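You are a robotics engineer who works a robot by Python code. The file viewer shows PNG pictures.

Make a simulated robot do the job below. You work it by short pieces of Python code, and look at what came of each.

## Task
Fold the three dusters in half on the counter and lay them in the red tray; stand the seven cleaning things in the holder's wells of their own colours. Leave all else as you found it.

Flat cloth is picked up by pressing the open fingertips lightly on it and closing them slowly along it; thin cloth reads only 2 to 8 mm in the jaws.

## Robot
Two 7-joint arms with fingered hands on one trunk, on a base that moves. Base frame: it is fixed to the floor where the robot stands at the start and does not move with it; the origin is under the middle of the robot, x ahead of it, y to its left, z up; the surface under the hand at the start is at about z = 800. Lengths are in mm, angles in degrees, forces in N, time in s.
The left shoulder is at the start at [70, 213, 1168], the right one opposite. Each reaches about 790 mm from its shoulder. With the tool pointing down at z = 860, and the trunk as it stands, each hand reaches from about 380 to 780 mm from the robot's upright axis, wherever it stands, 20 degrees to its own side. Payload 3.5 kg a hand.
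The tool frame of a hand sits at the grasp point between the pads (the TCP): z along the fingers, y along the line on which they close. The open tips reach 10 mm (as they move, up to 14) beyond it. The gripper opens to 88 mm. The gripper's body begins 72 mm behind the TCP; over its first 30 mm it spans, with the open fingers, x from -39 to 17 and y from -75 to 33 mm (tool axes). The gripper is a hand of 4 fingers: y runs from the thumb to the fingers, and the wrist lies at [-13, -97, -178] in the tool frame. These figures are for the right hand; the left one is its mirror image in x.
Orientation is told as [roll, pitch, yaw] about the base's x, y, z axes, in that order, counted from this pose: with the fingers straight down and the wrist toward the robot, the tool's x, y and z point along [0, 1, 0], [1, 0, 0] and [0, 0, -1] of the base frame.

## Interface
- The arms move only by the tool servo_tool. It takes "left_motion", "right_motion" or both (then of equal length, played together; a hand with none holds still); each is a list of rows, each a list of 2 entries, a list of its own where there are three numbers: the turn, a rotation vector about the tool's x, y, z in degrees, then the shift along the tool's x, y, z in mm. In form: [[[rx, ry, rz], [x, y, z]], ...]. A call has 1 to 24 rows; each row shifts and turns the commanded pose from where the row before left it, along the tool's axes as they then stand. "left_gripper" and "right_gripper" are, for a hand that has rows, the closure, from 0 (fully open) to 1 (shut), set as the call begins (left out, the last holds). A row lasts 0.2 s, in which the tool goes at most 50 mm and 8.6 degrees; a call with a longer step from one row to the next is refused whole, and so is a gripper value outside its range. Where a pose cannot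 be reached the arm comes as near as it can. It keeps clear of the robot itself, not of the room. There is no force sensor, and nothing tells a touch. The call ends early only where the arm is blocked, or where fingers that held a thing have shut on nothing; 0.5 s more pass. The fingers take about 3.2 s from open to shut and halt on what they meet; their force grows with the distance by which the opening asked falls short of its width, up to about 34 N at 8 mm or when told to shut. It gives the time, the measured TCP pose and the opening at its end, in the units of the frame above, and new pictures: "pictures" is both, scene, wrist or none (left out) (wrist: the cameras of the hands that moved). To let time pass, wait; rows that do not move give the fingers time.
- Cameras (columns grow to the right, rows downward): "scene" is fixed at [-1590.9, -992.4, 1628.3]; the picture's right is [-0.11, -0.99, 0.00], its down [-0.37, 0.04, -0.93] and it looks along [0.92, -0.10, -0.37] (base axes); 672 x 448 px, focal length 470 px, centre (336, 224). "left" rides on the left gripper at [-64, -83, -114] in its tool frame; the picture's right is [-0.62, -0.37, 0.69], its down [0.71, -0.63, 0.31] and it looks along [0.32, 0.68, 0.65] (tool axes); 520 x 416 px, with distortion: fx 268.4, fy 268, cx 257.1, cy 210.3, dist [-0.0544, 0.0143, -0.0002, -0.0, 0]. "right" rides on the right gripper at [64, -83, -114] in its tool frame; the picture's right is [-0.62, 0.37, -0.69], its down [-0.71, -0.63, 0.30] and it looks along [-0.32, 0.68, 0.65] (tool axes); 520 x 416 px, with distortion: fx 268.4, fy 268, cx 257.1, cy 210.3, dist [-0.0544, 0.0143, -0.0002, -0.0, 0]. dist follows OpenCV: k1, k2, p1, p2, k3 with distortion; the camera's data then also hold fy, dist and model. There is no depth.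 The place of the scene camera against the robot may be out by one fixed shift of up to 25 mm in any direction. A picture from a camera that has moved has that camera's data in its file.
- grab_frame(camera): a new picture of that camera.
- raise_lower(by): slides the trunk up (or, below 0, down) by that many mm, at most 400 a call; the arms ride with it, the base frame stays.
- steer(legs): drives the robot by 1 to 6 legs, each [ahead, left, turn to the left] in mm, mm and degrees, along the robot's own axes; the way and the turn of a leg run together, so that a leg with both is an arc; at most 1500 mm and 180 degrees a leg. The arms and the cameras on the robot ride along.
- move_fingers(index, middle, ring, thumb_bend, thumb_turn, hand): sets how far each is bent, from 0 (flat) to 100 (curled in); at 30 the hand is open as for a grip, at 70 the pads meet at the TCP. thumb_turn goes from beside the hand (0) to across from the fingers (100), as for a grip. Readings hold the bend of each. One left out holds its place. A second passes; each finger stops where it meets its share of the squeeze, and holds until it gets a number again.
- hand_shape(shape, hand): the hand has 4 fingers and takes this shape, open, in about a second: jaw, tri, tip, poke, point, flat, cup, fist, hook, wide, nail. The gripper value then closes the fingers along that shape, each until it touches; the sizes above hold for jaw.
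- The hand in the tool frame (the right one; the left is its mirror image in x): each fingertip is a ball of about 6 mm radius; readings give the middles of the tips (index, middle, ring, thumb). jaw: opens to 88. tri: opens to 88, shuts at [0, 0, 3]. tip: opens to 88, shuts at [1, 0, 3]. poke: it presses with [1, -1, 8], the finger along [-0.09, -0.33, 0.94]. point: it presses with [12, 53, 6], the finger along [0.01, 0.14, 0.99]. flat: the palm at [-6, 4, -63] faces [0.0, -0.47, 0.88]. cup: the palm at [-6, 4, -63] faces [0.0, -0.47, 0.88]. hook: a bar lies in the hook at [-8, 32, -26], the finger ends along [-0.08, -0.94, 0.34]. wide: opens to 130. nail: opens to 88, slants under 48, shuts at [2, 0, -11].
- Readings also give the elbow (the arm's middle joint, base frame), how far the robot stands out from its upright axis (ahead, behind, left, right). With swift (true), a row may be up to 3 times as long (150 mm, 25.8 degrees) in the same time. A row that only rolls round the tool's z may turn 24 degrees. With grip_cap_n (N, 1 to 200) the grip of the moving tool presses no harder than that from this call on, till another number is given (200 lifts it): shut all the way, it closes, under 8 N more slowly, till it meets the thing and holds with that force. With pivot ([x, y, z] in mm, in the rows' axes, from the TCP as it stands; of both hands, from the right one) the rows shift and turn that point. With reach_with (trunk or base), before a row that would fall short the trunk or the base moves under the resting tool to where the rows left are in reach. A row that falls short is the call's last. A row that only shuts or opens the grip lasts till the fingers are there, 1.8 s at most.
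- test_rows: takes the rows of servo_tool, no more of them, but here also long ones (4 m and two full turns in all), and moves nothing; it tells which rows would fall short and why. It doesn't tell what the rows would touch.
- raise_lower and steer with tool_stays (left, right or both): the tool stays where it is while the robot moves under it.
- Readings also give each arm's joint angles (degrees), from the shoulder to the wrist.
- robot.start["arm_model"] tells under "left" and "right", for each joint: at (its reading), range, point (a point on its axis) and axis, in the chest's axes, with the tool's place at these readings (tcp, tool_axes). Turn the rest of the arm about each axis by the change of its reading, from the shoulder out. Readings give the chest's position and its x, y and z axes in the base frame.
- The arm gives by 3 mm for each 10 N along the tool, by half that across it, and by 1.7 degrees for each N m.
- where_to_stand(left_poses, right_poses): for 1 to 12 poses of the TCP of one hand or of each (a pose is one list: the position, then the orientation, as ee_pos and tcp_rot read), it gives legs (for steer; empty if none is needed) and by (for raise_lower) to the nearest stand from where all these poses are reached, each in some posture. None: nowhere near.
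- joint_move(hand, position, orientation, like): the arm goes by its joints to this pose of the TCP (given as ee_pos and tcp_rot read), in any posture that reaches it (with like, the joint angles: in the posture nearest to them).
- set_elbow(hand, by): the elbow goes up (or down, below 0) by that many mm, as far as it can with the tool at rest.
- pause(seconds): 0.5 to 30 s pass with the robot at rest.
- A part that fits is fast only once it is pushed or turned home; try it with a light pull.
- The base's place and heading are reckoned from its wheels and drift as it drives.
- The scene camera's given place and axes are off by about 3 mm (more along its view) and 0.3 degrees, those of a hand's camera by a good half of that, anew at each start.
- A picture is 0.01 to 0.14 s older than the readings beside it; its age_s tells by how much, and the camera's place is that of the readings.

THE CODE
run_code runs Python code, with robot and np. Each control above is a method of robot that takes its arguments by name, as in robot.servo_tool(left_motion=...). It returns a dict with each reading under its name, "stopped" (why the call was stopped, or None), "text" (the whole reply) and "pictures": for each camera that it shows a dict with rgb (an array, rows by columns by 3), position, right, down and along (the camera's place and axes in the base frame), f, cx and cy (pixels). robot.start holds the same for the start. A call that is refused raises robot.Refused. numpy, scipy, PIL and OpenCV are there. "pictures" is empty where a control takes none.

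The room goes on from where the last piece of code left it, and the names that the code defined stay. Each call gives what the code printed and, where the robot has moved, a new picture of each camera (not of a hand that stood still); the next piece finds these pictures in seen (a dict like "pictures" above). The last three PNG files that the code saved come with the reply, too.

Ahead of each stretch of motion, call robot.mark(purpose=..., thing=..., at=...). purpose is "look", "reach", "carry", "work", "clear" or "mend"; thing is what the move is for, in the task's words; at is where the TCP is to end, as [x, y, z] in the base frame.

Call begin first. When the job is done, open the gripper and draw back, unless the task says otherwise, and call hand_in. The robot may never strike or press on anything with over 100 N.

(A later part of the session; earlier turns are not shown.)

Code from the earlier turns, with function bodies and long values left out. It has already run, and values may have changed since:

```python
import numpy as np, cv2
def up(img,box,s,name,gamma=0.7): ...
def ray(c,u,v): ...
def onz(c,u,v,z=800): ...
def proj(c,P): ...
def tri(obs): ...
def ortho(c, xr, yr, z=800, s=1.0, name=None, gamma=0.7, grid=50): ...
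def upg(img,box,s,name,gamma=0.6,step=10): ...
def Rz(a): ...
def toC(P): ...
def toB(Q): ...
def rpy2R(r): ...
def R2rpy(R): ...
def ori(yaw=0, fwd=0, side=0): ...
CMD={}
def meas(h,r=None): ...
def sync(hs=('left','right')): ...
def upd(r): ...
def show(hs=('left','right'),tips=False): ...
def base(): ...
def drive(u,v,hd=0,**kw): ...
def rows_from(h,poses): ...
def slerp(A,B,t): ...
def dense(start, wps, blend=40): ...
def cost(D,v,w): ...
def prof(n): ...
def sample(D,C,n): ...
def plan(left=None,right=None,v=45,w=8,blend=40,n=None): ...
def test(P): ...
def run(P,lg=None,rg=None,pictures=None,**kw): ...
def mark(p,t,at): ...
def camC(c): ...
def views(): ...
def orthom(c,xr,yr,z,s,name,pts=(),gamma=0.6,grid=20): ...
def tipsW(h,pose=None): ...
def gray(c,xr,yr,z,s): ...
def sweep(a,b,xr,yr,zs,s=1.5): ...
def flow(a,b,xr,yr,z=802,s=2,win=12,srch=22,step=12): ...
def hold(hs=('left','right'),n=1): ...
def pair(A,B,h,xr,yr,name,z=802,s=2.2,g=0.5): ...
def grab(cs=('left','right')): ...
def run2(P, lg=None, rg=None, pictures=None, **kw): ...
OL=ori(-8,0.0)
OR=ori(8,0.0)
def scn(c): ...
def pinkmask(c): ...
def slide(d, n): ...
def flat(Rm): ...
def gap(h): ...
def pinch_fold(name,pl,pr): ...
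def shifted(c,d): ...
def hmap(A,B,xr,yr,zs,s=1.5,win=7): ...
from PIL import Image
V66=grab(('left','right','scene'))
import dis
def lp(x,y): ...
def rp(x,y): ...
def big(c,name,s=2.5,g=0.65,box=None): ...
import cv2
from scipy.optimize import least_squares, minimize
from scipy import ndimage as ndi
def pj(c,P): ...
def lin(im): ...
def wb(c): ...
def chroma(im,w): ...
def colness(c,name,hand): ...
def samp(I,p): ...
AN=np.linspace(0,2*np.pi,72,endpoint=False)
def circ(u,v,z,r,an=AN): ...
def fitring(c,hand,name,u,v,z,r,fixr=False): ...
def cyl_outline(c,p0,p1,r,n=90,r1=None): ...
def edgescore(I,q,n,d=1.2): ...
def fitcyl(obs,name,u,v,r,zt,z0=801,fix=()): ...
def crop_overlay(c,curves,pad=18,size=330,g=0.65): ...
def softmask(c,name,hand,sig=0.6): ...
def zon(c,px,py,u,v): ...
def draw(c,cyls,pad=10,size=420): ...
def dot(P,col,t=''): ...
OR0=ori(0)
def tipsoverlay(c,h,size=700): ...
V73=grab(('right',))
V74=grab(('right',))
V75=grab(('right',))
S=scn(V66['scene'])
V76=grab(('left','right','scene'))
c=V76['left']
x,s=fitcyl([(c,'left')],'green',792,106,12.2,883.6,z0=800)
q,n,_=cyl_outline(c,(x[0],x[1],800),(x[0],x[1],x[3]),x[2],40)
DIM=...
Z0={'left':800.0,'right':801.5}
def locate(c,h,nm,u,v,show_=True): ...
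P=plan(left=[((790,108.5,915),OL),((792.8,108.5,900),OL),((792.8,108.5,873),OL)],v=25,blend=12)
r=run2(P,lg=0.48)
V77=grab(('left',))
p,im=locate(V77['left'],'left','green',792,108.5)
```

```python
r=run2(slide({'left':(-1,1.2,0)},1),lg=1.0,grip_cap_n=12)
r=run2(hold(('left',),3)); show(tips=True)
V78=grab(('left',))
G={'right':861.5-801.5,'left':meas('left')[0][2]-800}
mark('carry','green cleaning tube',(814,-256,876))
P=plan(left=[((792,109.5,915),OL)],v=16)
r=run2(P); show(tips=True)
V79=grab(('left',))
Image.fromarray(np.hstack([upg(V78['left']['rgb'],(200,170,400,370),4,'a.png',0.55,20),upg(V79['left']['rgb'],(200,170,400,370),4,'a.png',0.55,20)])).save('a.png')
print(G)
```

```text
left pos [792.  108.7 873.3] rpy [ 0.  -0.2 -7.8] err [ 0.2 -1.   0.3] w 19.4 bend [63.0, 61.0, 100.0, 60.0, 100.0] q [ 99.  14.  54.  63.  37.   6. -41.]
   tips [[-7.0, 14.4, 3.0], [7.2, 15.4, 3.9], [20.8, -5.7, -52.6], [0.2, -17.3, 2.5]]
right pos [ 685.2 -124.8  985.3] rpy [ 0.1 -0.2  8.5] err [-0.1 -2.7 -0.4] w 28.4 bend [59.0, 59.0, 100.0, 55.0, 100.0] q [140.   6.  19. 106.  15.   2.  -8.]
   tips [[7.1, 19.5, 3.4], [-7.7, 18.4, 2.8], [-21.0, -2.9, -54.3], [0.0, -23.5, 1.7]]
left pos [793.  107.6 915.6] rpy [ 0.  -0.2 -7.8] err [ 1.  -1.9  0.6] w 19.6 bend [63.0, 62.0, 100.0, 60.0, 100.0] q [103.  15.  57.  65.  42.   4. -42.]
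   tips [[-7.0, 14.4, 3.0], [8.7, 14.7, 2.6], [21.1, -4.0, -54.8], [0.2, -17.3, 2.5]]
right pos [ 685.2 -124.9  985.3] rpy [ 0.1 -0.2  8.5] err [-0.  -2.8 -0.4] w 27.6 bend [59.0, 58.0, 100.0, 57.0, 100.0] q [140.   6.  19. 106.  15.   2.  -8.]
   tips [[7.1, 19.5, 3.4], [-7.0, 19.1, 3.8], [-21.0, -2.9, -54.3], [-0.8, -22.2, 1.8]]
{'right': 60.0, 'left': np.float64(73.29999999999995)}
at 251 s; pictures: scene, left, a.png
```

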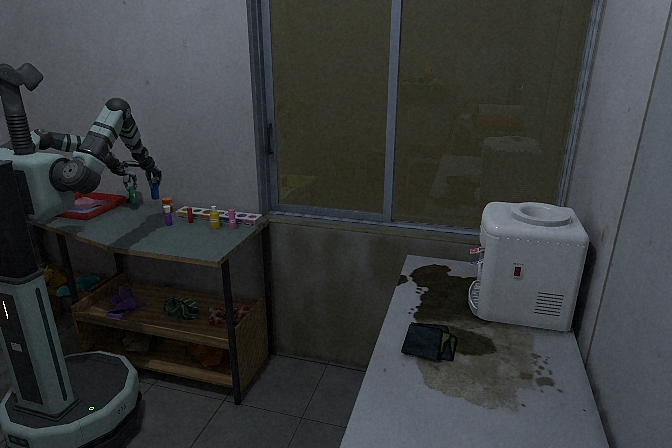

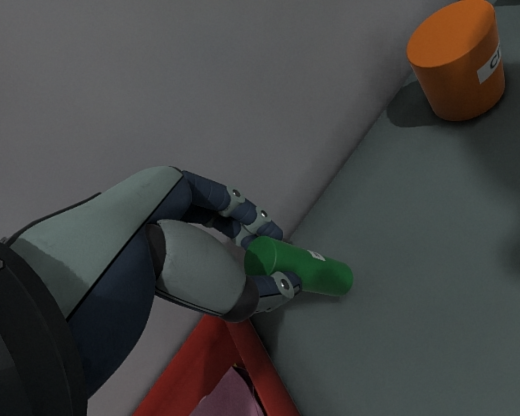

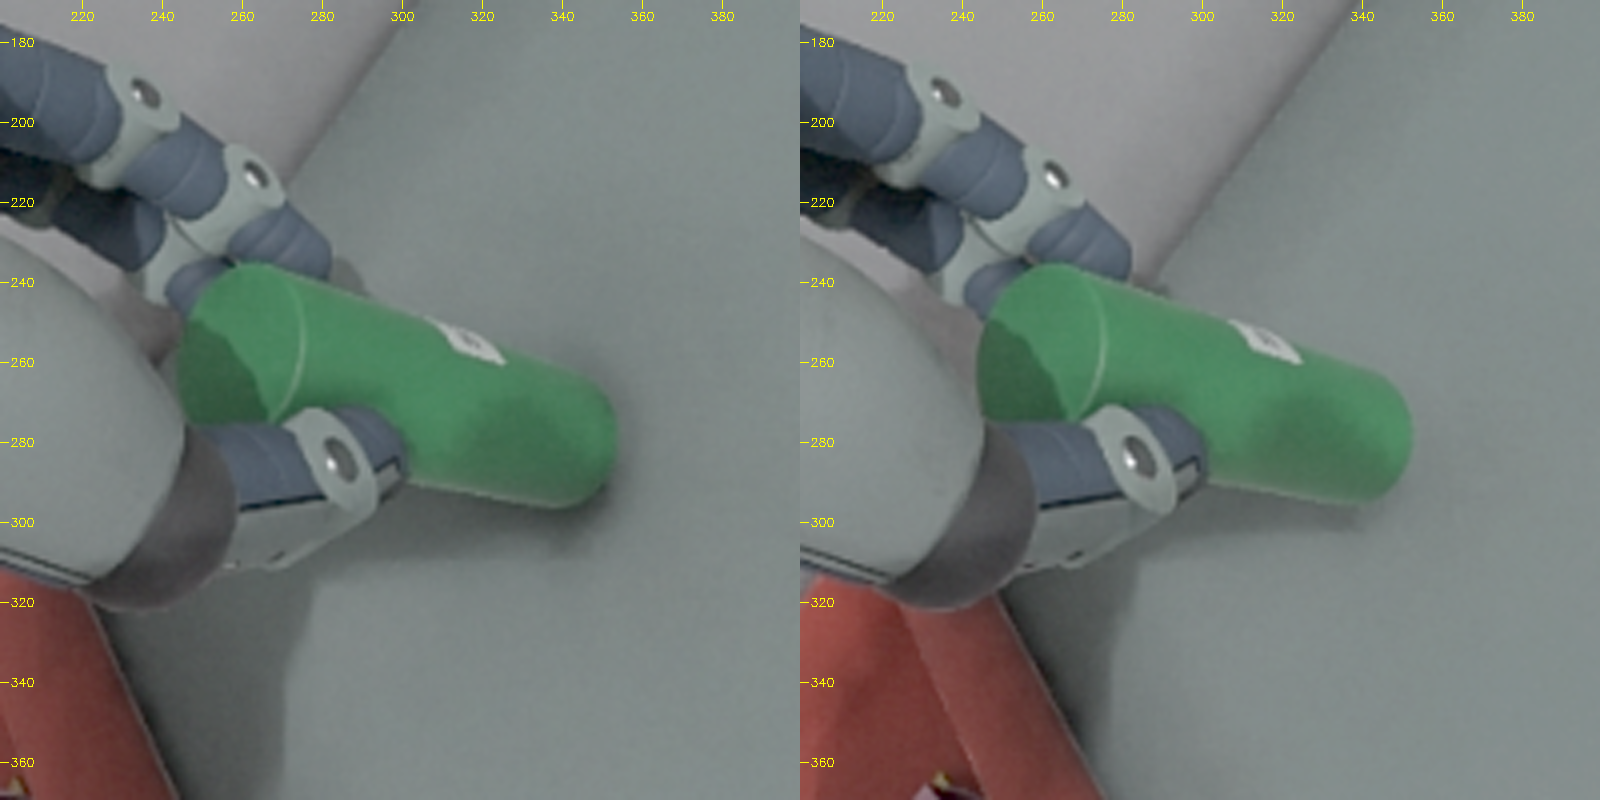

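```python
P=plan(left=[((785,105,970),OL),((755,88,995),ori(-10))],v=35,blend=30)
r=run2(P)
r=drive(146,-326,0)
print(base()); show(tips=True)
V80=grab(('left','right','scene'))
Image.fromarray(np.hstack([V80['left']['rgb'],V80['right']['rgb']])).resize((1820,728),Image.LANCZOS).point(lambda x:255*(x/255)**0.65).save('a.png')
```

```text
base [ 143.1 -322.5    0.5]
(np.float64(143.10258648126646), np.float64(-322.48469691191804), 0.5)
left pos [ 779.5 -231.7  995.1] rpy [ 0.1 -0.1 -9.1] err [0. 0. 0.] w 19.6 bend [63.0, 62.0, 100.0, 60.0, 100.0] q [114.  18.  61.  79.  50.   3. -36.]
   tips [[-7.0, 14.4, 3.0], [7.1, 15.3, 2.9], [21.1, -4.0, -54.8], [0.2, -17.3, 2.5]]
right pos [ 711.6 -443.8  985.1] rpy [ 0.1 -0.2  9.2] err [0. 0. 0.] w 27.8 bend [58.0, 59.0, 100.0, 55.0, 100.0] q [140.   6.  19. 106.  15.   2.  -8.]
   tips [[7.1, 19.5, 3.4], [-7.1, 18.2, 3.0], [-21.0, -2.9, -54.3], [0.5, -23.5, 3.1]]
at 255 s; pictures: scene, right, left, a.png
```

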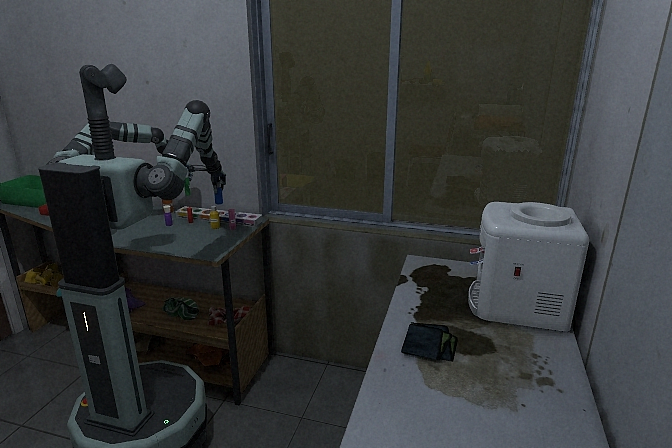

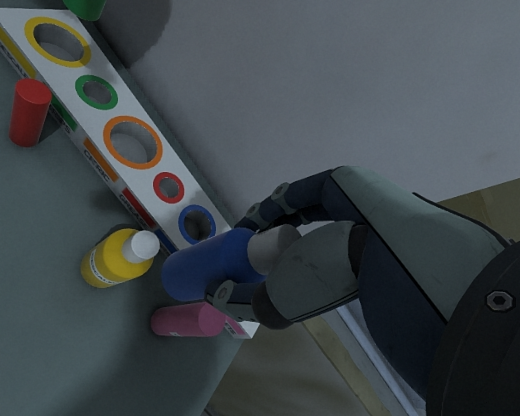

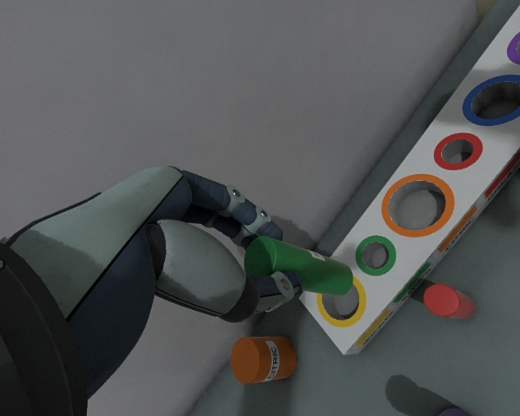

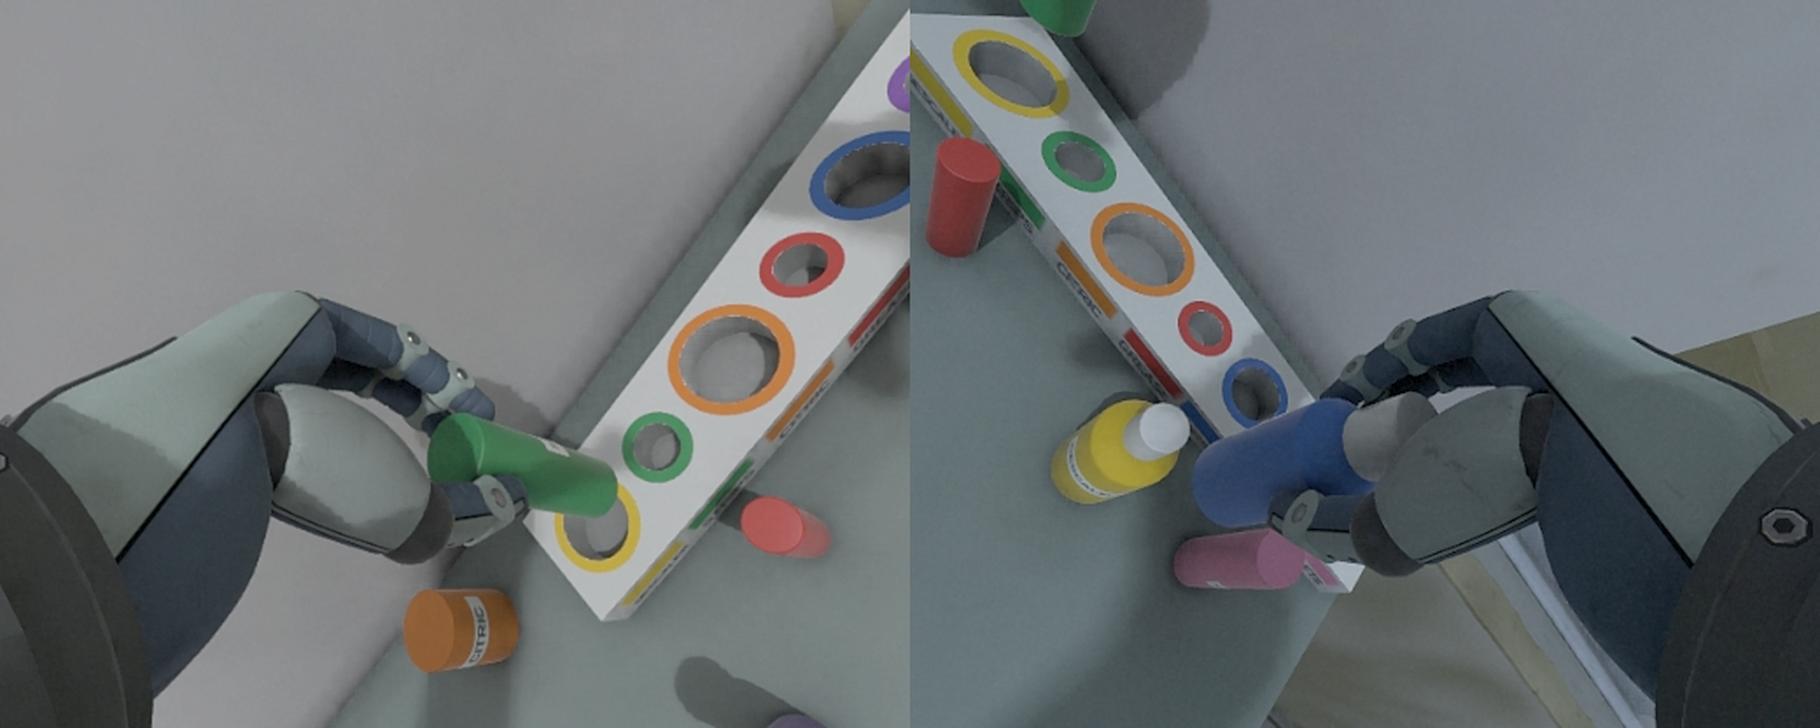

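```python
ZT={'left':832.0,'right':833.5}
def circ_edge(c,u,v,z,r):
    q=pj(c,circ(u,v,z,r)); q2=pj(c,circ(u,v,z,r+0.5)); t=np.roll(q,-1,0)-np.roll(q,1,0); t/=np.linalg.norm(t,axis=1)[:,None]
    n=np.stack([t[:,1],-t[:,0]],1)
    if np.mean(np.sum(n*(q2-q),1))<0: n=-n
    return q,n
def fitwell(c,h,nm,u,v,ro,ri,z=None,free_r=False,rng=10,mask=None):
    z=ZT[h] if z is None else z
    I=softmask(c,nm,h)
    def cost(x,d):
        a,b=(x[2],x[3]) if free_r else (ro,ri)
        q,n=circ_edge(c,x[0],x[1],z,a); e1=edgescore(I,q,n,d)
        q2,n2=circ_edge(c,x[0],x[1],z,b); e2=-edgescore(I,q2,n2,d)
        if mask is not None: e1=e1*(samp(mask,q)>0.5); e2=e2*(samp(mask,q2)>0.5)
        return -(np.maximum(e1,0).mean()+0.5*np.maximum(e2,0).mean())
    y=np.array([u,v,ro,ri] if free_r else [u,v],float)
    best=min((cost(y+np.r_[a,b,np.zeros(len(y)-2)],2),a,b) for a in np.arange(-rng,rng+.1,1.5) for b in np.arange(-rng,rng+.1,1.5))
    y[:2]+=best[1:]
    for d in (1.8,1.1):
        o=minimize(cost,y,args=(d,),method='Nelder-Mead',options=dict(xatol=0.02,fatol=0.003,initial_simplex=y+np.vstack([np.zeros(len(y)),np.eye(len(y))*0.8]))); y=o.x
    return np.round(y,1),round(-o.fun,1)
WG={'yellow':(812,-194,29,23),'green':(812,-254,20.5,14.5),'orange':(812,-318,32,26.5),'red':(812,-381,19,13),'blue':(812,-437,25.5,19.5),'purple':(813,-497,23.5,17.5),'pink':(813,-554,22,16.5)}
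for h in ('left','right'):
    for nm in ('yellow','green','orange','red','blue'):
        print(h,nm,fitwell(V80[h],h,nm,*WG[nm],free_r=True))
```

```text
left yellow (array([ 807.3, -192.7,   29.4,   21.2]), np.float64(31.4))
left green (array([ 808.2, -252.9,   20.9,   14.1]), np.float64(44.1))
left orange (array([ 809.1, -317.4,   33. ,   26.5]), np.float64(40.4))
left red (array([ 810. , -380.3,   19.4,   12.8]), np.float64(43.1))
left blue (array([ 810.9, -436.4,   26.1,   19.1]), np.float64(33.9))
right yellow (array([ 812. , -192.6,   29.6,   21.7]), np.float64(47.3))
right green (array([ 812.1, -253.2,   21.1,   14.3]), np.float64(48.2))
right orange (array([ 812.6, -317.7,   33. ,   26.3]), np.float64(43.8))
right red (array([ 812.9, -380.5,   19.3,   12.7]), np.float64(45.8))
right blue (array([ 813.4, -435.9,   26. ,   18.5]), np.float64(35.8))
at 255 s; pictures: none, as the robot has not moved
```

```python
def heldfit(c,h,nm,g=None,verbose=True):
    r_,H=DIM[nm]; p,R=meas(h)[:2]; g=G[h] if g is None else g
    zb=p[2]-g; I=softmask(c,nm,h)
    def cost(x,d):
        q,n,_=cyl_outline(c,(x[0],x[1],zb),(x[2],x[3],zb+H),r_,120)
        return -np.maximum(edgescore(I,q,n,d),0).mean()
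    y=np.array([p[0],p[1],p[0],p[1]],float)
    best=min((cost(y+np.array([a,b,0,0]),2),a,b) for a in np.arange(-9,9.1,1.5) for b in np.arange(-9,9.1,1.5)); y[:2]+=best[1:]
    for d in (2,1.2):
        o=minimize(cost,y,args=(d,),method='Nelder-Mead',options=dict(xatol=0.02,fatol=0.003,initial_simplex=y+np.vstack([np.zeros(4),np.eye(4)*0.8]))); y=o.x
    tilt=np.degrees(np.arctan((y[2:]-y[:2])/H))
    if verbose: print(h,nm,'bottom',np.round(y[:2],1),'z',round(zb,1),'off TCP',np.round(y[:2]-p[:2],1),'tilt(top toward u,v)',np.round(tilt,1),round(-o.fun,1))
    q,n,_=cyl_outline(c,(y[0],y[1],zb),(y[2],y[3],zb+H),r_,50)
    return y,zb,q
yl,_,ql=heldfit(V80['left'],'left','green'); yr,_,qr=heldfit(V80['right'],'right','blue')
WG={'yellow':(812,-193,29.5,22),'green':(812,-253,21,14.2),'orange':(812,-317.5,33,26.4),'red':(812,-380.5,19.3,12.75),'blue':(812,-436,26,19.2),'purple':(813,-496,23.8,17.3),'pink':(814,-553,22.6,16.1)}
Image.fromarray(np.hstack([crop_overlay(V80['left'],[ql],20,600),crop_overlay(V80['right'],[qr],20,600)])).save('a.png')
OLw=ori(-11); ORw=ori(9)
dl=yl[:2]-meas('left')[0][:2]; dr=yr[:2]-meas('right')[0][:2]
P=plan(left=[((800,-246,970),OLw),((808.2-dl[0],-252.9-dl[1],940),OLw),((808.2-dl[0],-252.9-dl[1],917),OLw)],
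       right=[((785,-438,972),ORw),((813.4-dr[0],-436-dr[1],935),ORw),((813.4-dr[0],-436-dr[1],905.5),ORw)],v=28,blend=18)
t=test(P)
```

```text
left green bottom [ 790.6 -222.1] z 921.8 off TCP [11.   9.6] tilt(top toward u,v) [-7.  -5.9] 15.0
right blue bottom [ 710.1 -443.4] z 925.1 off TCP [-1.4  0.4] tilt(top toward u,v) [-1.7  0.8] 8.8
7 rows: every row is in reach
left fingertips at the last pose, as now bent (base frame): [[644.0, -561.0, 914.0], [652.0, -550.0, 914.0], [644.0, -528.0, 972.0], [622.0, -538.0, 915.0]]
right fingertips at the last pose, as now bent (base frame): [[606.0, -712.0, 903.0], [602.0, -725.0, 903.0], [578.0, -734.0, 961.0], [564.0, -708.0, 903.0]]
at 255 s; pictures: scene, a.png
```

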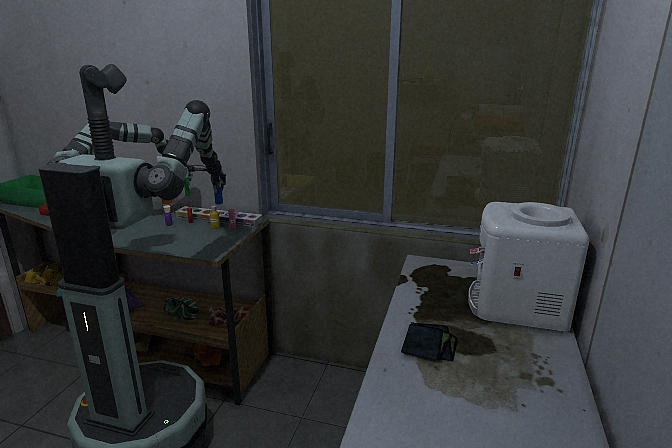

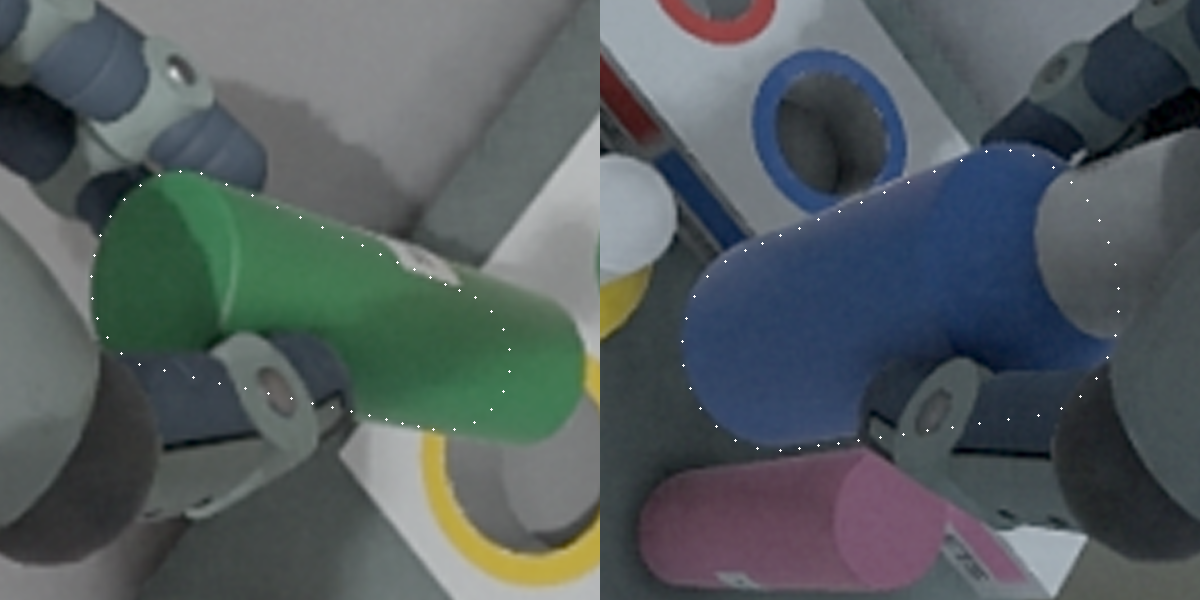

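```python
def gam(c): return [ndi.gaussian_filter(255*(np.asarray(c['rgb'],float)[...,i]/255)**0.6,0.6) for i in range(3)]
def escore(Gm,M,q,n,d):
    a=np.stack([samp(I,q-d*n)-samp(I,q+d*n) for I in Gm],1)
    e=np.sqrt(np.linalg.norm(a,axis=1))
    ins=np.clip(samp(M,q-3.0*n)/14,0,1); out=np.clip(samp(M,q+3.0*n)/45,0,1)
    return e*ins*(1-0.8*out)
def heldfit(c,h,nm,g=None,verbose=True,prior=None):
    r_,H=DIM[nm]; p,R=meas(h)[:2]; g=G[h] if g is None else g
    zb=p[2]-g; M=softmask(c,nm,h); Gm=gam(c)
    def cost(x,d):
        q,n,_=cyl_outline(c,(x[0],x[1],zb),(x[2],x[3],zb+H),r_,140)
        return -escore(Gm,M,q,n,d).mean()
    y=np.array([p[0],p[1],p[0],p[1]],float) if prior is None else np.array(prior,float)
    best=min((cost(y+np.array([a,b,0,0]),1.8),a,b) for a in np.arange(-6,6.1,1.) for b in np.arange(-6,6.1,1.)); y[:2]+=best[1:]
    for d in (1.8,1.0):
        o=minimize(cost,y,args=(d,),method='Nelder-Mead',options=dict(xatol=0.02,fatol=0.001,initial_simplex=y+np.vstack([np.zeros(4),np.eye(4)*0.8]))); y=o.x
    tilt=np.degrees(np.arctan((y[2:]-y[:2])/H))
    if verbose: print(h,nm,'bottom',np.round(y[:2],1),'z',round(zb,1),'off TCP',np.round(y[:2]-p[:2],1),'tilt(top toward u,v)',np.round(tilt,1),round(-o.fun,2))
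    q,n,_=cyl_outline(c,(y[0],y[1],zb),(y[2],y[3],zb+H),r_,50)
    return y,zb,q
yl,_,ql=heldfit(V80['left'],'left','green'); yr,_,qr=heldfit(V80['right'],'right','blue')
Image.fromarray(np.hstack([crop_overlay(V80['left'],[ql],20,700),crop_overlay(V80['right'],[qr],20,700)])).save('a.png')
```

```text
left green bottom [ 778.3 -230.4] z 921.8 off TCP [-1.2  1.3] tilt(top toward u,v) [2.7 1. ] 5.2
right blue bottom [ 710.1 -442.2] z 925.1 off TCP [-1.5  1.6] tilt(top toward u,v) [ 0.9 -0.3] 3.59
at 255 s; pictures: a.png
```

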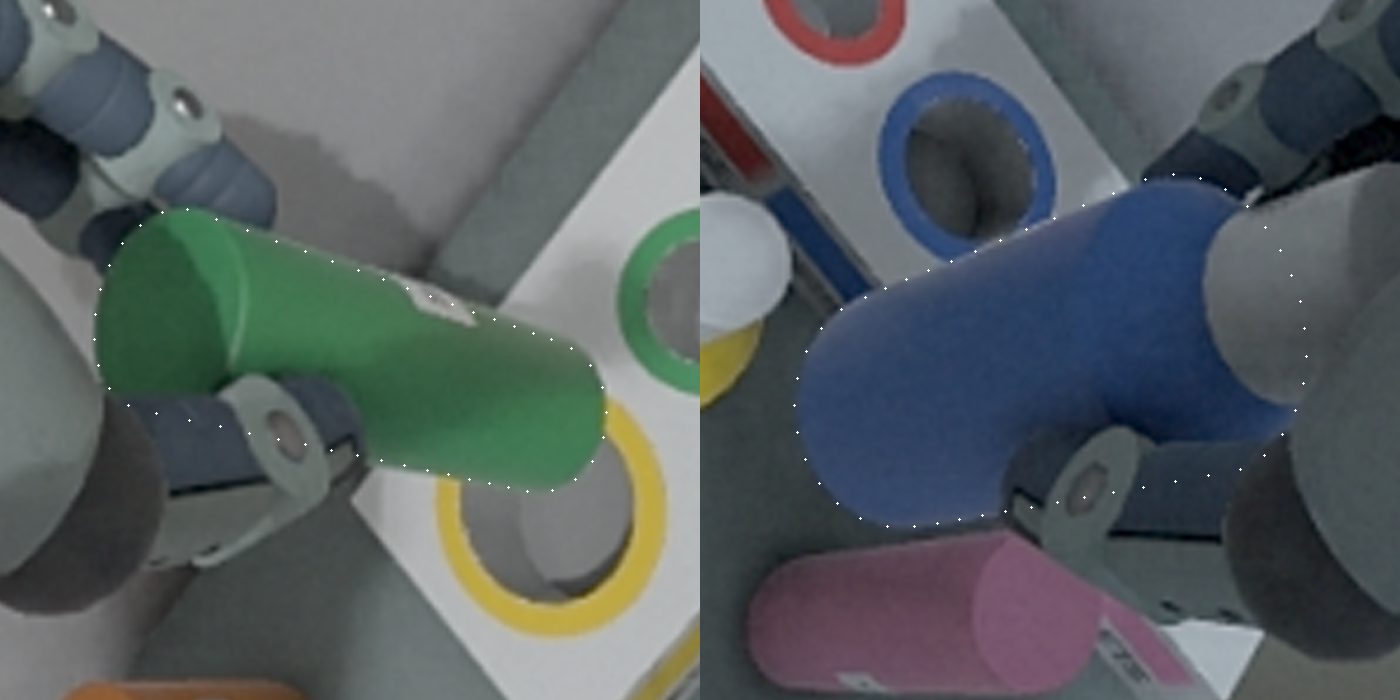

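```python
def heldfit(c,h,nm,g=None,verbose=True,prior=None,p=None):
    r_,H=DIM[nm]; p=np.array(meas(h)[0] if p is None else p,float); g=G[h] if g is None else g
    zb=p[2]-g; M=softmask(c,nm,h); Gm=gam(c)
    def cost(x,d):
        q,n,_=cyl_outline(c,(x[0],x[1],zb),(x[2],x[3],zb+H),r_,140)
        return -escore(Gm,M,q,n,d).mean()
    y=np.array([p[0],p[1],p[0],p[1]],float) if prior is None else np.array(prior,float)
    best=min((cost(y+np.array([a,b,0,0]),1.8),a,b) for a in np.arange(-6,6.1,1.) for b in np.arange(-6,6.1,1.)); y[:2]+=best[1:]
    for d in (1.8,1.0):
        o=minimize(cost,y,args=(d,),method='Nelder-Mead',options=dict(xatol=0.02,fatol=0.001,initial_simplex=y+np.vstack([np.zeros(4),np.eye(4)*0.8]))); y=o.x
    tilt=np.degrees(np.arctan((y[2:]-y[:2])/H))
    if verbose: print(h,nm,'bottom',np.round(y[:2],1),'z',round(zb,1),'off TCP',np.round(y[:2]-p[:2],1),'tilt(top toward u,v)',np.round(tilt,1),round(-o.fun,2))
    q,n,_=cyl_outline(c,(y[0],y[1],zb),(y[2],y[3],zb+H),r_,50)
    return y,zb,q
print('standing references:')
_=heldfit(V77['left'],'left','green',p=(793.4,106.3,873.3)); _=heldfit(V73['right'],'right','blue',p=(533.4,234.9,861.5))
OLw=ori(-11,1.5); ORw=ori(9)
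dl=np.array([-1.2+1.9,1.3-0.4]); dr=np.array([-1.5,1.6])
P=plan(left=[((800,-246,970),OLw),((808.2-dl[0],-252.9-dl[1],940),OLw),((808.2-dl[0],-252.9-dl[1],917),OLw)],
       right=[((785,-438,972),ORw),((813.4-dr[0],-436-dr[1],935),ORw),((813.4-dr[0],-436-dr[1],905.5),ORw)],v=28,blend=18)
r=run2(P); show()
V81=grab(('left','right'))
def hover_check(V,items):
    ims=[];out={}
    for h,nm in items.items():
        c=V[h]; y,zb,q=heldfit(c,h,nm)
        # mask out the held thing
        r_,H=DIM[nm]; qq,_,_=cyl_outline(c,(y[0],y[1],zb),(y[2],y[3],zb+H),r_+1.5,80)
        m=np.ones(c['rgb'].shape[:2],np.uint8); cv2.fillPoly(m,[np.round(qq).astype(np.int32)],0); m=m.astype(float)
        u,v,ro,ri=WG[nm]
        w,s=fitwell(c,h,nm,y[0],y[1],ro,ri,rng=7.5,mask=m)
        oth={k:fitwell(c,h,k,WG[k][0]+w[0]-u,WG[k][1]+w[1]-v,*WG[k][2:],rng=4.5,mask=m) for k in WG if k!=nm and abs(WG[k][1]-v)<130 and k not in DONE}
        print('  well',nm,w,s,'-> shift',np.round(w-y[:2],1),{k:(tuple(map(float,a)),float(b)) for k,(a,b) in oth.items()})
        out[h]=(w,y)
        ims.append(crop_overlay(c,[q,pj(c,circ(w[0],w[1],ZT[h],ro,AN[::2])),pj(c,circ(w[0],w[1],ZT[h],ri,AN[::2]))],25,750))
    Image.fromarray(np.hstack(ims)).save('a.png'); return out
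DONE=set()
HC=hover_check(V81,{'left':'green','right':'blue'})
```

```text
standing references:
left green bottom [790.1 108.6] z 800.0 off TCP [-3.3  2.3] tilt(top toward u,v) [2.6 0.8] 4.47
right blue bottom [532.7 236. ] z 801.5 off TCP [-0.7  1.1] tilt(top toward u,v) [ 0.4 -1.1] 4.58
left pos [ 807.1 -253.2  917. ] rpy [ -0.3  -1.5 -11. ] err [-0.4  0.6  0. ] w 19.6 bend [63.0, 62.0, 100.0, 60.0, 100.0] q [104.  12.  56.  68.  40.   5. -40.]
right pos [ 814.9 -437.1  906.1] rpy [-0.2 -0.2  9.1] err [0.  0.5 0.6] w 27.8 bend [58.0, 59.0, 100.0, 56.0, 100.0] q [115.   0.  16.  72.  11.  -6. -12.]
left green bottom [ 816.3 -246.7] z 843.7 off TCP [9.2 6.5] tilt(top toward u,v) [-5.3 -3.5] 3.93
  well green [ 808.3 -252.6] 29.8 -> shift [-8.  -5.9] {'yellow': ((807.5, -192.3), 44.7), 'orange': ((809.2, -317.0), 39.2), 'red': ((810.2, -380.1), 38.8)}
right blue bottom [ 813.8 -436.8] z 846.1 off TCP [-1.1  0.3] tilt(top toward u,v) [0.  0.7] 3.69
  well blue [ 813.3 -439.1] 27.1 -> shift [-0.5 -2.3] {'orange': ((812.4, -320.7), 42.4), 'red': ((812.9, -383.4), 40.2), 'purple': ((813.7, -499.3), 31.4), 'pink': ((814.4, -556.0), 38.2)}
at 257 s; pictures: scene, right, left, a.png
```

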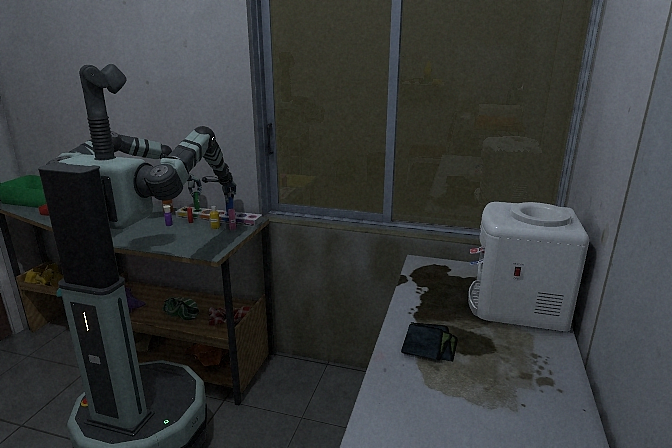

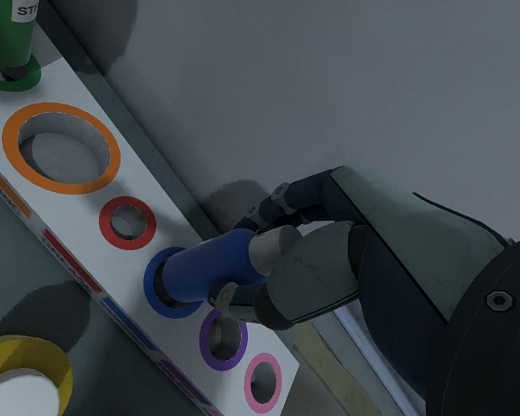

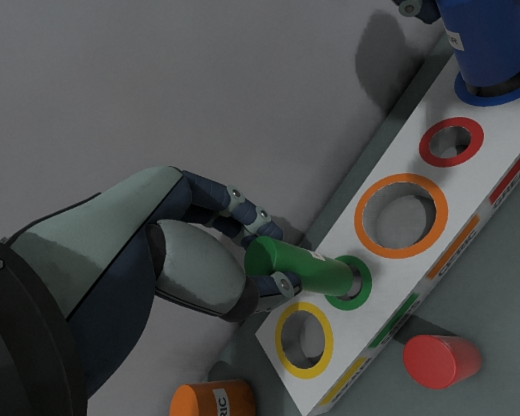

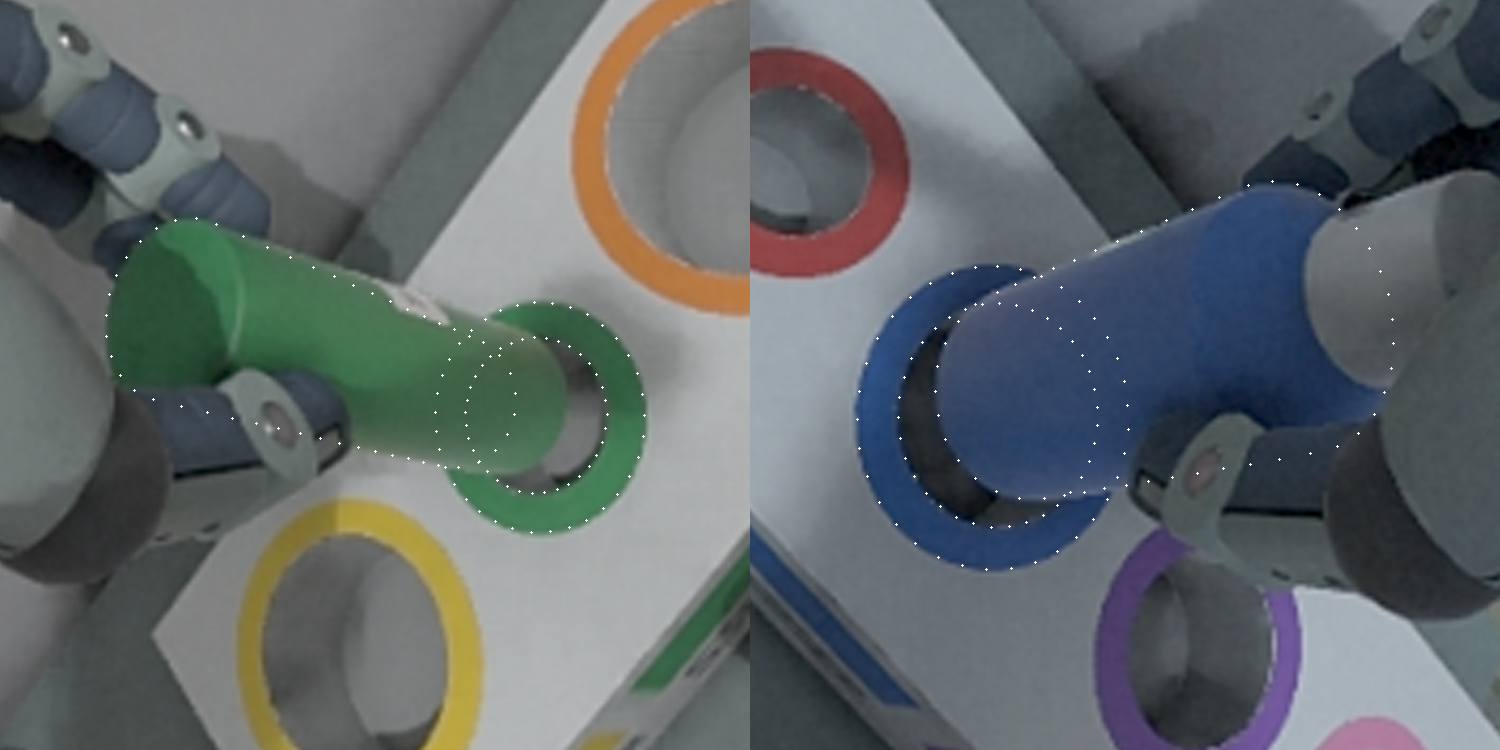

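```python
def foot_pts(c,b,r_,hs=18):
    # visible silhouette near the foot: near half of the bottom circle + lower sides
    q,n,P3=cyl_outline(c,b,(b[0],b[1],b[2]+70),r_,200)
    k=P3[:,2]<b[2]+hs
    k&=(q[:,0]>2)&(q[:,0]<517)&(q[:,1]>2)&(q[:,1]<413)
    return q[k],n[k]
def footscore(Gm,c,b,r_,d=1.0,hs=18):
    q,n=foot_pts(c,b,r_,hs)
    a=np.stack([samp(I,q-d*n)-samp(I,q+d*n) for I in Gm],1)
    return np.sqrt(np.linalg.norm(a,axis=1)).mean()
wl={}
for h,nm,g in (('left','green',(808.3,-252.6)),('right','green',(812,-256)),('left','blue',(811,-436)),('right','blue',(813.3,-439.1))):
    wl[h,nm]=fitwell(V81[h],h,nm,*g,*WG[nm][2:],rng=3); print(h,nm,wl[h,nm])
ims=[]
for nm,x0 in (('green',(-0.5,0,11.7)),('blue',(0.5,2.3,12.6))):
    Gs={h:gam(V81[h]) for h in ('left','right')}
    def cost(x,d): return -sum(footscore(Gs[h],V81[h],(wl[h,nm][0][0]+x[0],wl[h,nm][0][1]+x[1],ZT[h]+x[2]),DIM[nm][0],d) for h in Gs)
    y=np.array(x0,float)
    best=min((cost(y+np.array([a,b,e]),1.3),a,b,e) for a in np.arange(-3,3.1,.75) for b in np.arange(-3,3.1,.75) for e in np.arange(-3,3.1,1)); y+=best[1:]
    o=minimize(cost,y,args=(1.0,),method='Nelder-Mead',options=dict(xatol=0.02,fatol=0.001,initial_simplex=y+np.vstack([np.zeros(3),np.eye(3)*0.5]))); y=o.x
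    print(nm,'foot rel. well',np.round(y,1))
    row=[]
    for h in Gs:
        w=wl[h,nm][0]; q,_=foot_pts(V81[h],(w[0]+y[0],w[1]+y[1],ZT[h]+y[2]),DIM[nm][0])
        row.append(crop_overlay(V81[h],[q[::2],pj(V81[h],circ(w[0],w[1],ZT[h],WG[nm][2],AN[::2]))],10,550))
    ims.append(np.hstack(row))
Image.fromarray(np.vstack(ims)).save('a.png')
```

```text
left green (array([ 808.3, -252.6]), np.float64(30.7))
right green (array([ 811.9, -256.7]), np.float64(15.9))
left blue (array([ 811.4, -436.1]), np.float64(15.4))
right blue (array([ 813.3, -439. ]), np.float64(29.1))
green foot rel. well [ 0.9 -1.3 12. ]
blue foot rel. well [ 0.4  2.3 12.6]
at 257 s; pictures: a.png
```

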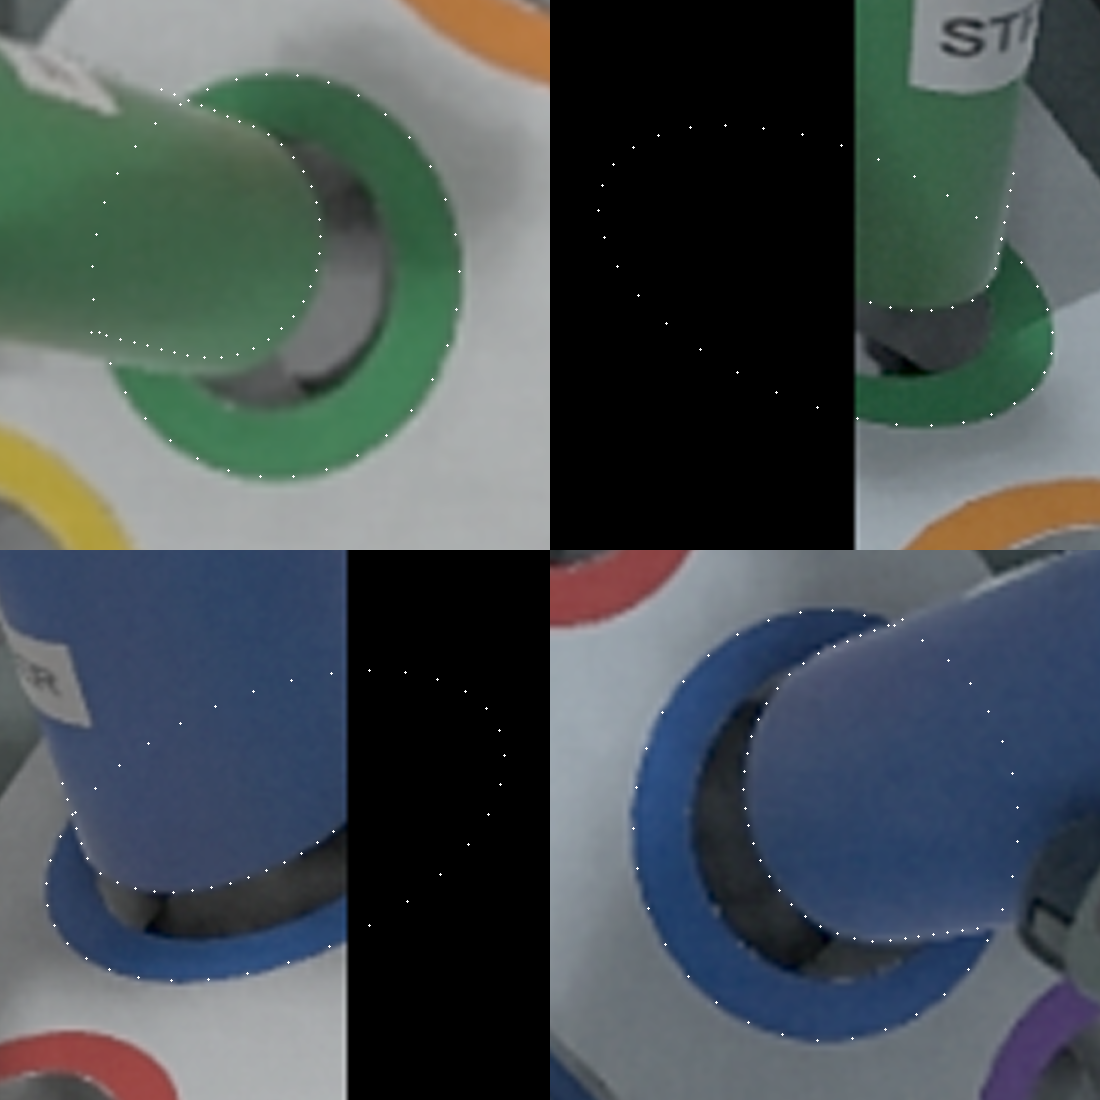

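```python
ims=[]
for V,h,w in ((V81,'left',(809.2,-317.0)),(V81,'right',(812.4,-320.7))):
    c=V[h]; Gm=gam(c); res=[]
    for zf in np.arange(796,820,0.5):
        P3=circ(w[0],w[1],zf,26.8); q,n=circ_edge(c,w[0],w[1],zf,26.8)
        # visible through the mouth?
        C=np.array(c['position']); X=C+(P3-C)*((ZT[h]-C[2])/(zf-C[2]))
        k=np.linalg.norm(X[:,:2]-w,axis=1)<23
        a=np.mean([samp(I,q[k]-1.0*n[k])-samp(I,q[k]+1.0*n[k]) for I in Gm],0)
        res.append((round(float(np.abs(a).mean()),1),float(zf)))
    print(h,sorted(res,reverse=True)[:5])
    zf=max(res)[1]
    ims.append(crop_overlay(c,[pj(c,circ(w[0],w[1],zf,26.8,AN[::3])),pj(c,circ(w[0],w[1],ZT[h],26.8,AN[::3]))],10,650,g=0.9))
Image.fromarray(np.hstack(ims)).save('a.png')
```

```text
left [(10.1, 802.5), (9.9, 802.0), (9.7, 803.0), (9.4, 801.5), (8.7, 803.5)]
right [(11.7, 804.0), (11.5, 803.5), (10.7, 804.5), (10.1, 803.0), (9.3, 805.0)]
at 257 s; pictures: a.png
```

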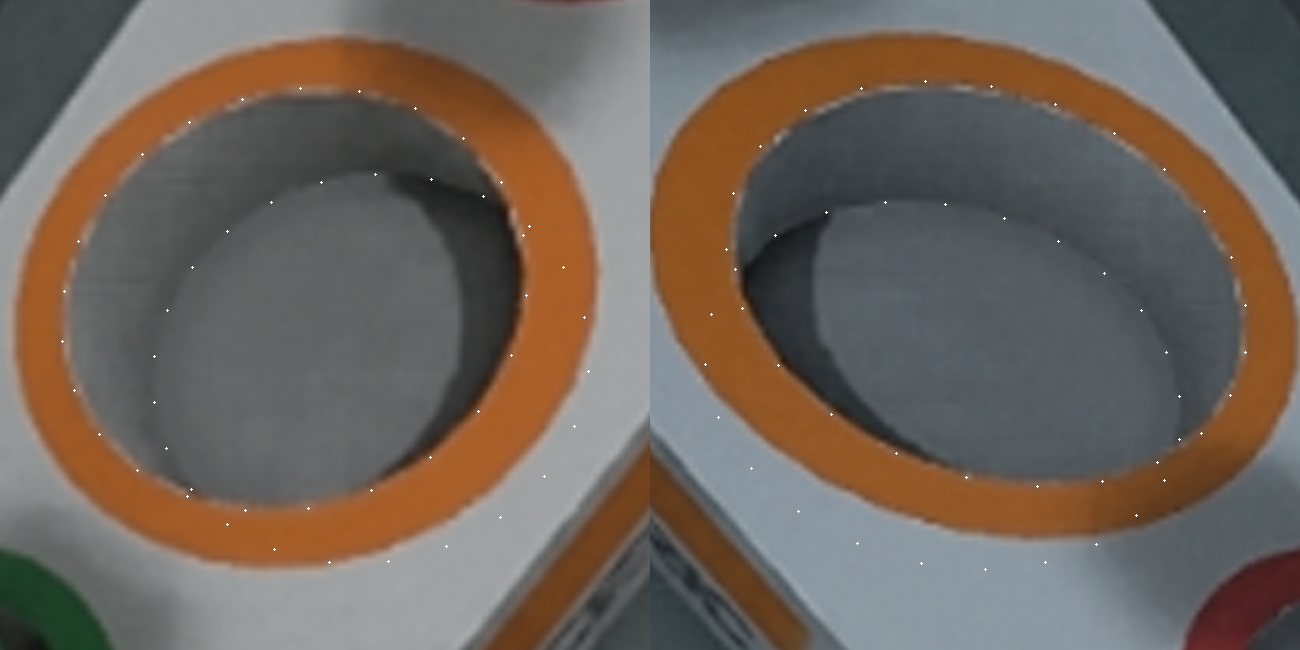

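```python
def rel(h,*ds):
    p,R=CMD[h]; return [(tuple(np.array(p)+np.array(d,float)),R) for d in ds]
P=plan(left=rel('left',(-0.3,0.5,-6),(-0.3,0.5,-19)),right=rel('right',(-0.4,-2.3,-6),(-0.4,-2.3,-19)),v=6.5,blend=0)
r=run2(P); show()
V82=grab(('left','right'))
Image.fromarray(np.hstack([upg(V82['left']['rgb'],(220,190,400,350),4,'a.png',0.55,20),upg(V82['right']['rgb'],(130,190,310,350),4,'a.png',0.55,20)])).save('a.png')
```

```text
Traceback (most recent call last):
  File "code112", line 3, in <module>
    P=plan(left=rel('left',(-0.3,0.5,-6),(-0.3,0.5,-19)),right=rel('right',(-0.4,-2.3,-6),(-0.4,-2.3,-19)),v=6.5,blend=0)
  File "code5", line 73, in plan
    D={h:dense(CMD[h],x,blend) for h,x in W.items()}; C={h:cost(D[h],v,w) for h in D}
                                                           ~~~~^^^^^^^^^^
TypeError: cost() takes 2 positional arguments but 3 were given
at 257 s; pictures: none, as the robot has not moved
```

```python
import types,builtins
def gl(f):
    s=set()
    def rec(co):
        for i in dis.get_instructions(co):
            if i.opname=='LOAD_GLOBAL': s.add(i.argval)
        for k in co.co_consts:
            if isinstance(k,types.CodeType): rec(k)
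    rec(f.__code__); return {x for x in s if not hasattr(builtins,x)}
seen_=set(); st=['plan','run','run2','test','slide','hold','drive','grab','show','meas','sync','mark','tipsW','scn','onz','tri','proj','orthom','upg','base','gap','flat','ori']
while st:
    nme=st.pop()
    if nme in seen_: continue
    seen_.add(nme); f=globals().get(nme)
    if isinstance(f,types.FunctionType):
        print(nme,f.__code__.co_filename,sorted(gl(f))); st+=list(gl(f))
print([(k,type(globals().get(k)).__name__) for k in seen_ if not isinstance(globals().get(k),types.FunctionType)])
print(' '.join(f'{i.opname.replace("LOAD_","")}:{i.argrepr}' for i in dis.get_instructions(plan)))
d_=dense(CMD['left'],rel('left',(0,0,-6),(0,0,-19)),0); print(type(d_),len(d_),d_[0] if len(d_)>3 else [type(z) for z in d_])
```

```text
ori code5 ['R0', 'Rot', 'Rz']
Rz code4 ['Rot']
flat code42 ['np']
gap code49 ['ST', 'np']
base code5 ['ST', 'TH', 'toC']
toC code4 ['RC', 'np']
upg code3 ['Image', 'cv2', 'np']
orthom code9 ['Image', 'cv2', 'ortho']
ortho code2 ['Image', 'cv2', 'np', 'proj']
proj code2 ['np']
tri code2 ['np', 'ray']
ray code2 ['cv2', 'np']
onz code2 ['ray']
scn code32 ['SOFF']
tipsW code9 ['ST', 'meas', 'np']
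meas code5 ['RC', 'ST', 'rpy2R', 'toC']
rpy2R code5 ['R0', 'Rot']
mark code5 ['robot', 'toB']
toB code4 ['RC', 'np']
sync code5 ['CMD', 'meas']
show code5 ['CMD', 'R2rpy', 'ST', 'meas', 'np']
R2rpy code5 ['R0', 'Rot']
grab code24 ['camC', 'robot']
camC code5 ['toC']
drive code5 ['Rz', 'base', 'np', 'robot', 'sync', 'upd']
upd code5 ['LOG', 'ST']
hold code21 ['CMD']
slide code35 ['CMD', 'np']
test code5 ['np', 'robot', 'rows_from']
rows_from code5 ['CMD', 'Rot', 'np']
run2 code26 ['ST', 'run']
run code5 ['CMD', 'robot', 'rows_from', 'sync', 'upd']
plan code5 ['CMD', 'cost', 'dense', 'prof', 'sample']
prof code5 ['np']
sample code5 ['np', 'prof', 'slerp']
slerp code5 ['Rot']
dense code5 ['np', 'slerp']
cost code110 ['DIM', 'Gs', 'V81', 'ZT', 'footscore', 'nm', 'wl']
footscore code110 ['foot_pts', 'np', 'samp']
samp code93 ['ndi']
foot_pts code110 ['cyl_outline']
cyl_outline code94 ['AN', 'ConvexHull', 'np', 'pj']
pj code92 ['np']
[('DIM', 'dict'), ('robot', 'Robot'), ('Rot', 'type'), ('cv2', 'module'), ('nm', 'str'), ('SOFF', 'ndarray'), ('ST', 'dict'), ('np', 'module'), ('CMD', 'dict'), ('TH', 'float'), ('Gs', 'dict'), ('Image', 'module'), ('AN', 'ndarray'), ('ndi', 'module'), ('ZT', 'dict'), ('V81', 'dict'), ('LOG', 'list'), ('ConvexHull', 'type'), ('RC', 'ndarray'), ('wl', 'dict'), ('R0', 'ndarray')]
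RESUME: CONST:'left' FAST:left BUILD_TUPLE: CONST:'right' FAST:right BUILD_TUPLE: BUILD_TUPLE: GET_ITER: FAST_AND_CLEAR:h FAST_AND_CLEAR:x SWAP: BUILD_MAP: SWAP: GET_ITER: FOR_ITER:to L3 UNPACK_SEQUENCE: STORE_FAST_STORE_FAST:h, x FAST:x POP_JUMP_IF_NOT_NONE:to L2 JUMP_BACKWARD:to L1 FAST_FAST:h, x MAP_ADD: JUMP_BACKWARD:to L1 END_FOR: POP_TOP: STORE_FAST:W STORE_FAST:h STORE_FAST:x FAST:W ATTR:items + NULL|self CALL: GET_ITER: FAST_AND_CLEAR:h FAST_AND_CLEAR:x SWAP: BUILD_MAP: SWAP: GET_ITER: FOR_ITER:to L5 UNPACK_SEQUENCE: STORE_FAST_STORE_FAST:h, x FAST:h GLOBAL:dense + NULL GLOBAL:CMD FAST:h BINARY_SUBSCR: FAST_FAST:x, blend CALL: MAP_ADD: JUMP_BACKWARD:to L4 END_FOR: POP_TOP: STORE_FAST:D STORE_FAST:h STORE_FAST:x FAST:D GET_ITER: FAST_AND_CLEAR:h SWAP: BUILD_MAP: SWAP: GET_ITER: FOR_ITER:to L7 STORE_FAST_FAST:h, h GLOBAL:cost + NULL FAST_FAST:D, h BINARY_SUBSCR: FAST_FAST:v, w CALL: MAP_ADD: JUMP_BACKWARD:to L6 END_FOR: POP_TOP: STORE_FAST:C STORE_FAST:h GLOBAL:max + NULL CONST:<code object <genexpr> at 0x7f9fa1c11330, file "code5", line 74> MAKE_FUNCTION: FAST:C ATTR:values + NULL|self CALL: GET_ITER: CALL: CALL: STORE_FAST:m CONST:1 STORE_FAST:k GLOBAL:prof + NULL FAST:k CALL: ATTR:sum + NULL|self CALL: FAST:m COMPARE_OP:bool(<) POP_JUMP_IF_FALSE:to L9 FAST:k CONST:1 BINARY_OP:+= STORE_FAST:k GLOBAL:prof + NULL FAST:k CALL: ATTR:sum + NULL|self CALL: FAST:m COMPARE_OP:bool(<) POP_JUMP_IF_FALSE:to L9 JUMP_BACKWARD:to L8 GLOBAL:max + NULL FAST_FAST:k, n COPY: TO_BOOL: POP_JUMP_IF_TRUE:to L10 POP_TOP: CONST:1 CALL: STORE_FAST:k FAST:D GET_ITER: FAST_AND_CLEAR:h SWAP: BUILD_MAP: SWAP: GET_ITER: FOR_ITER:to L12 STORE_FAST_FAST:h, h GLOBAL:sample + NULL FAST_FAST:D, h BINARY_SUBSCR: FAST_FAST:C, h BINARY_SUBSCR: FAST:k CALL: MAP_ADD: JUMP_BACKWARD:to L11 END_FOR: POP_TOP: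 SWAP: STORE_FAST:h RETURN_VALUE: SWAP: POP_TOP: SWAP: STORE_FAST:x STORE_FAST:h RERAISE: SWAP: POP_TOP: SWAP: STORE_FAST:x STORE_FAST:h RERAISE: SWAP: POP_TOP: SWAP: STORE_FAST:h RERAISE: SWAP: POP_TOP: SWAP: STORE_FAST:h RERAISE:
<class 'list'> 41 (array([ 807.5, -253.8,  917. ]), array([[ 0.2,  1. ,  0. ],
       [ 1. , -0.2, -0. ],
       [ 0. ,  0. , -1. ]]))
at 257 s; pictures: none, as the robot has not moved
```

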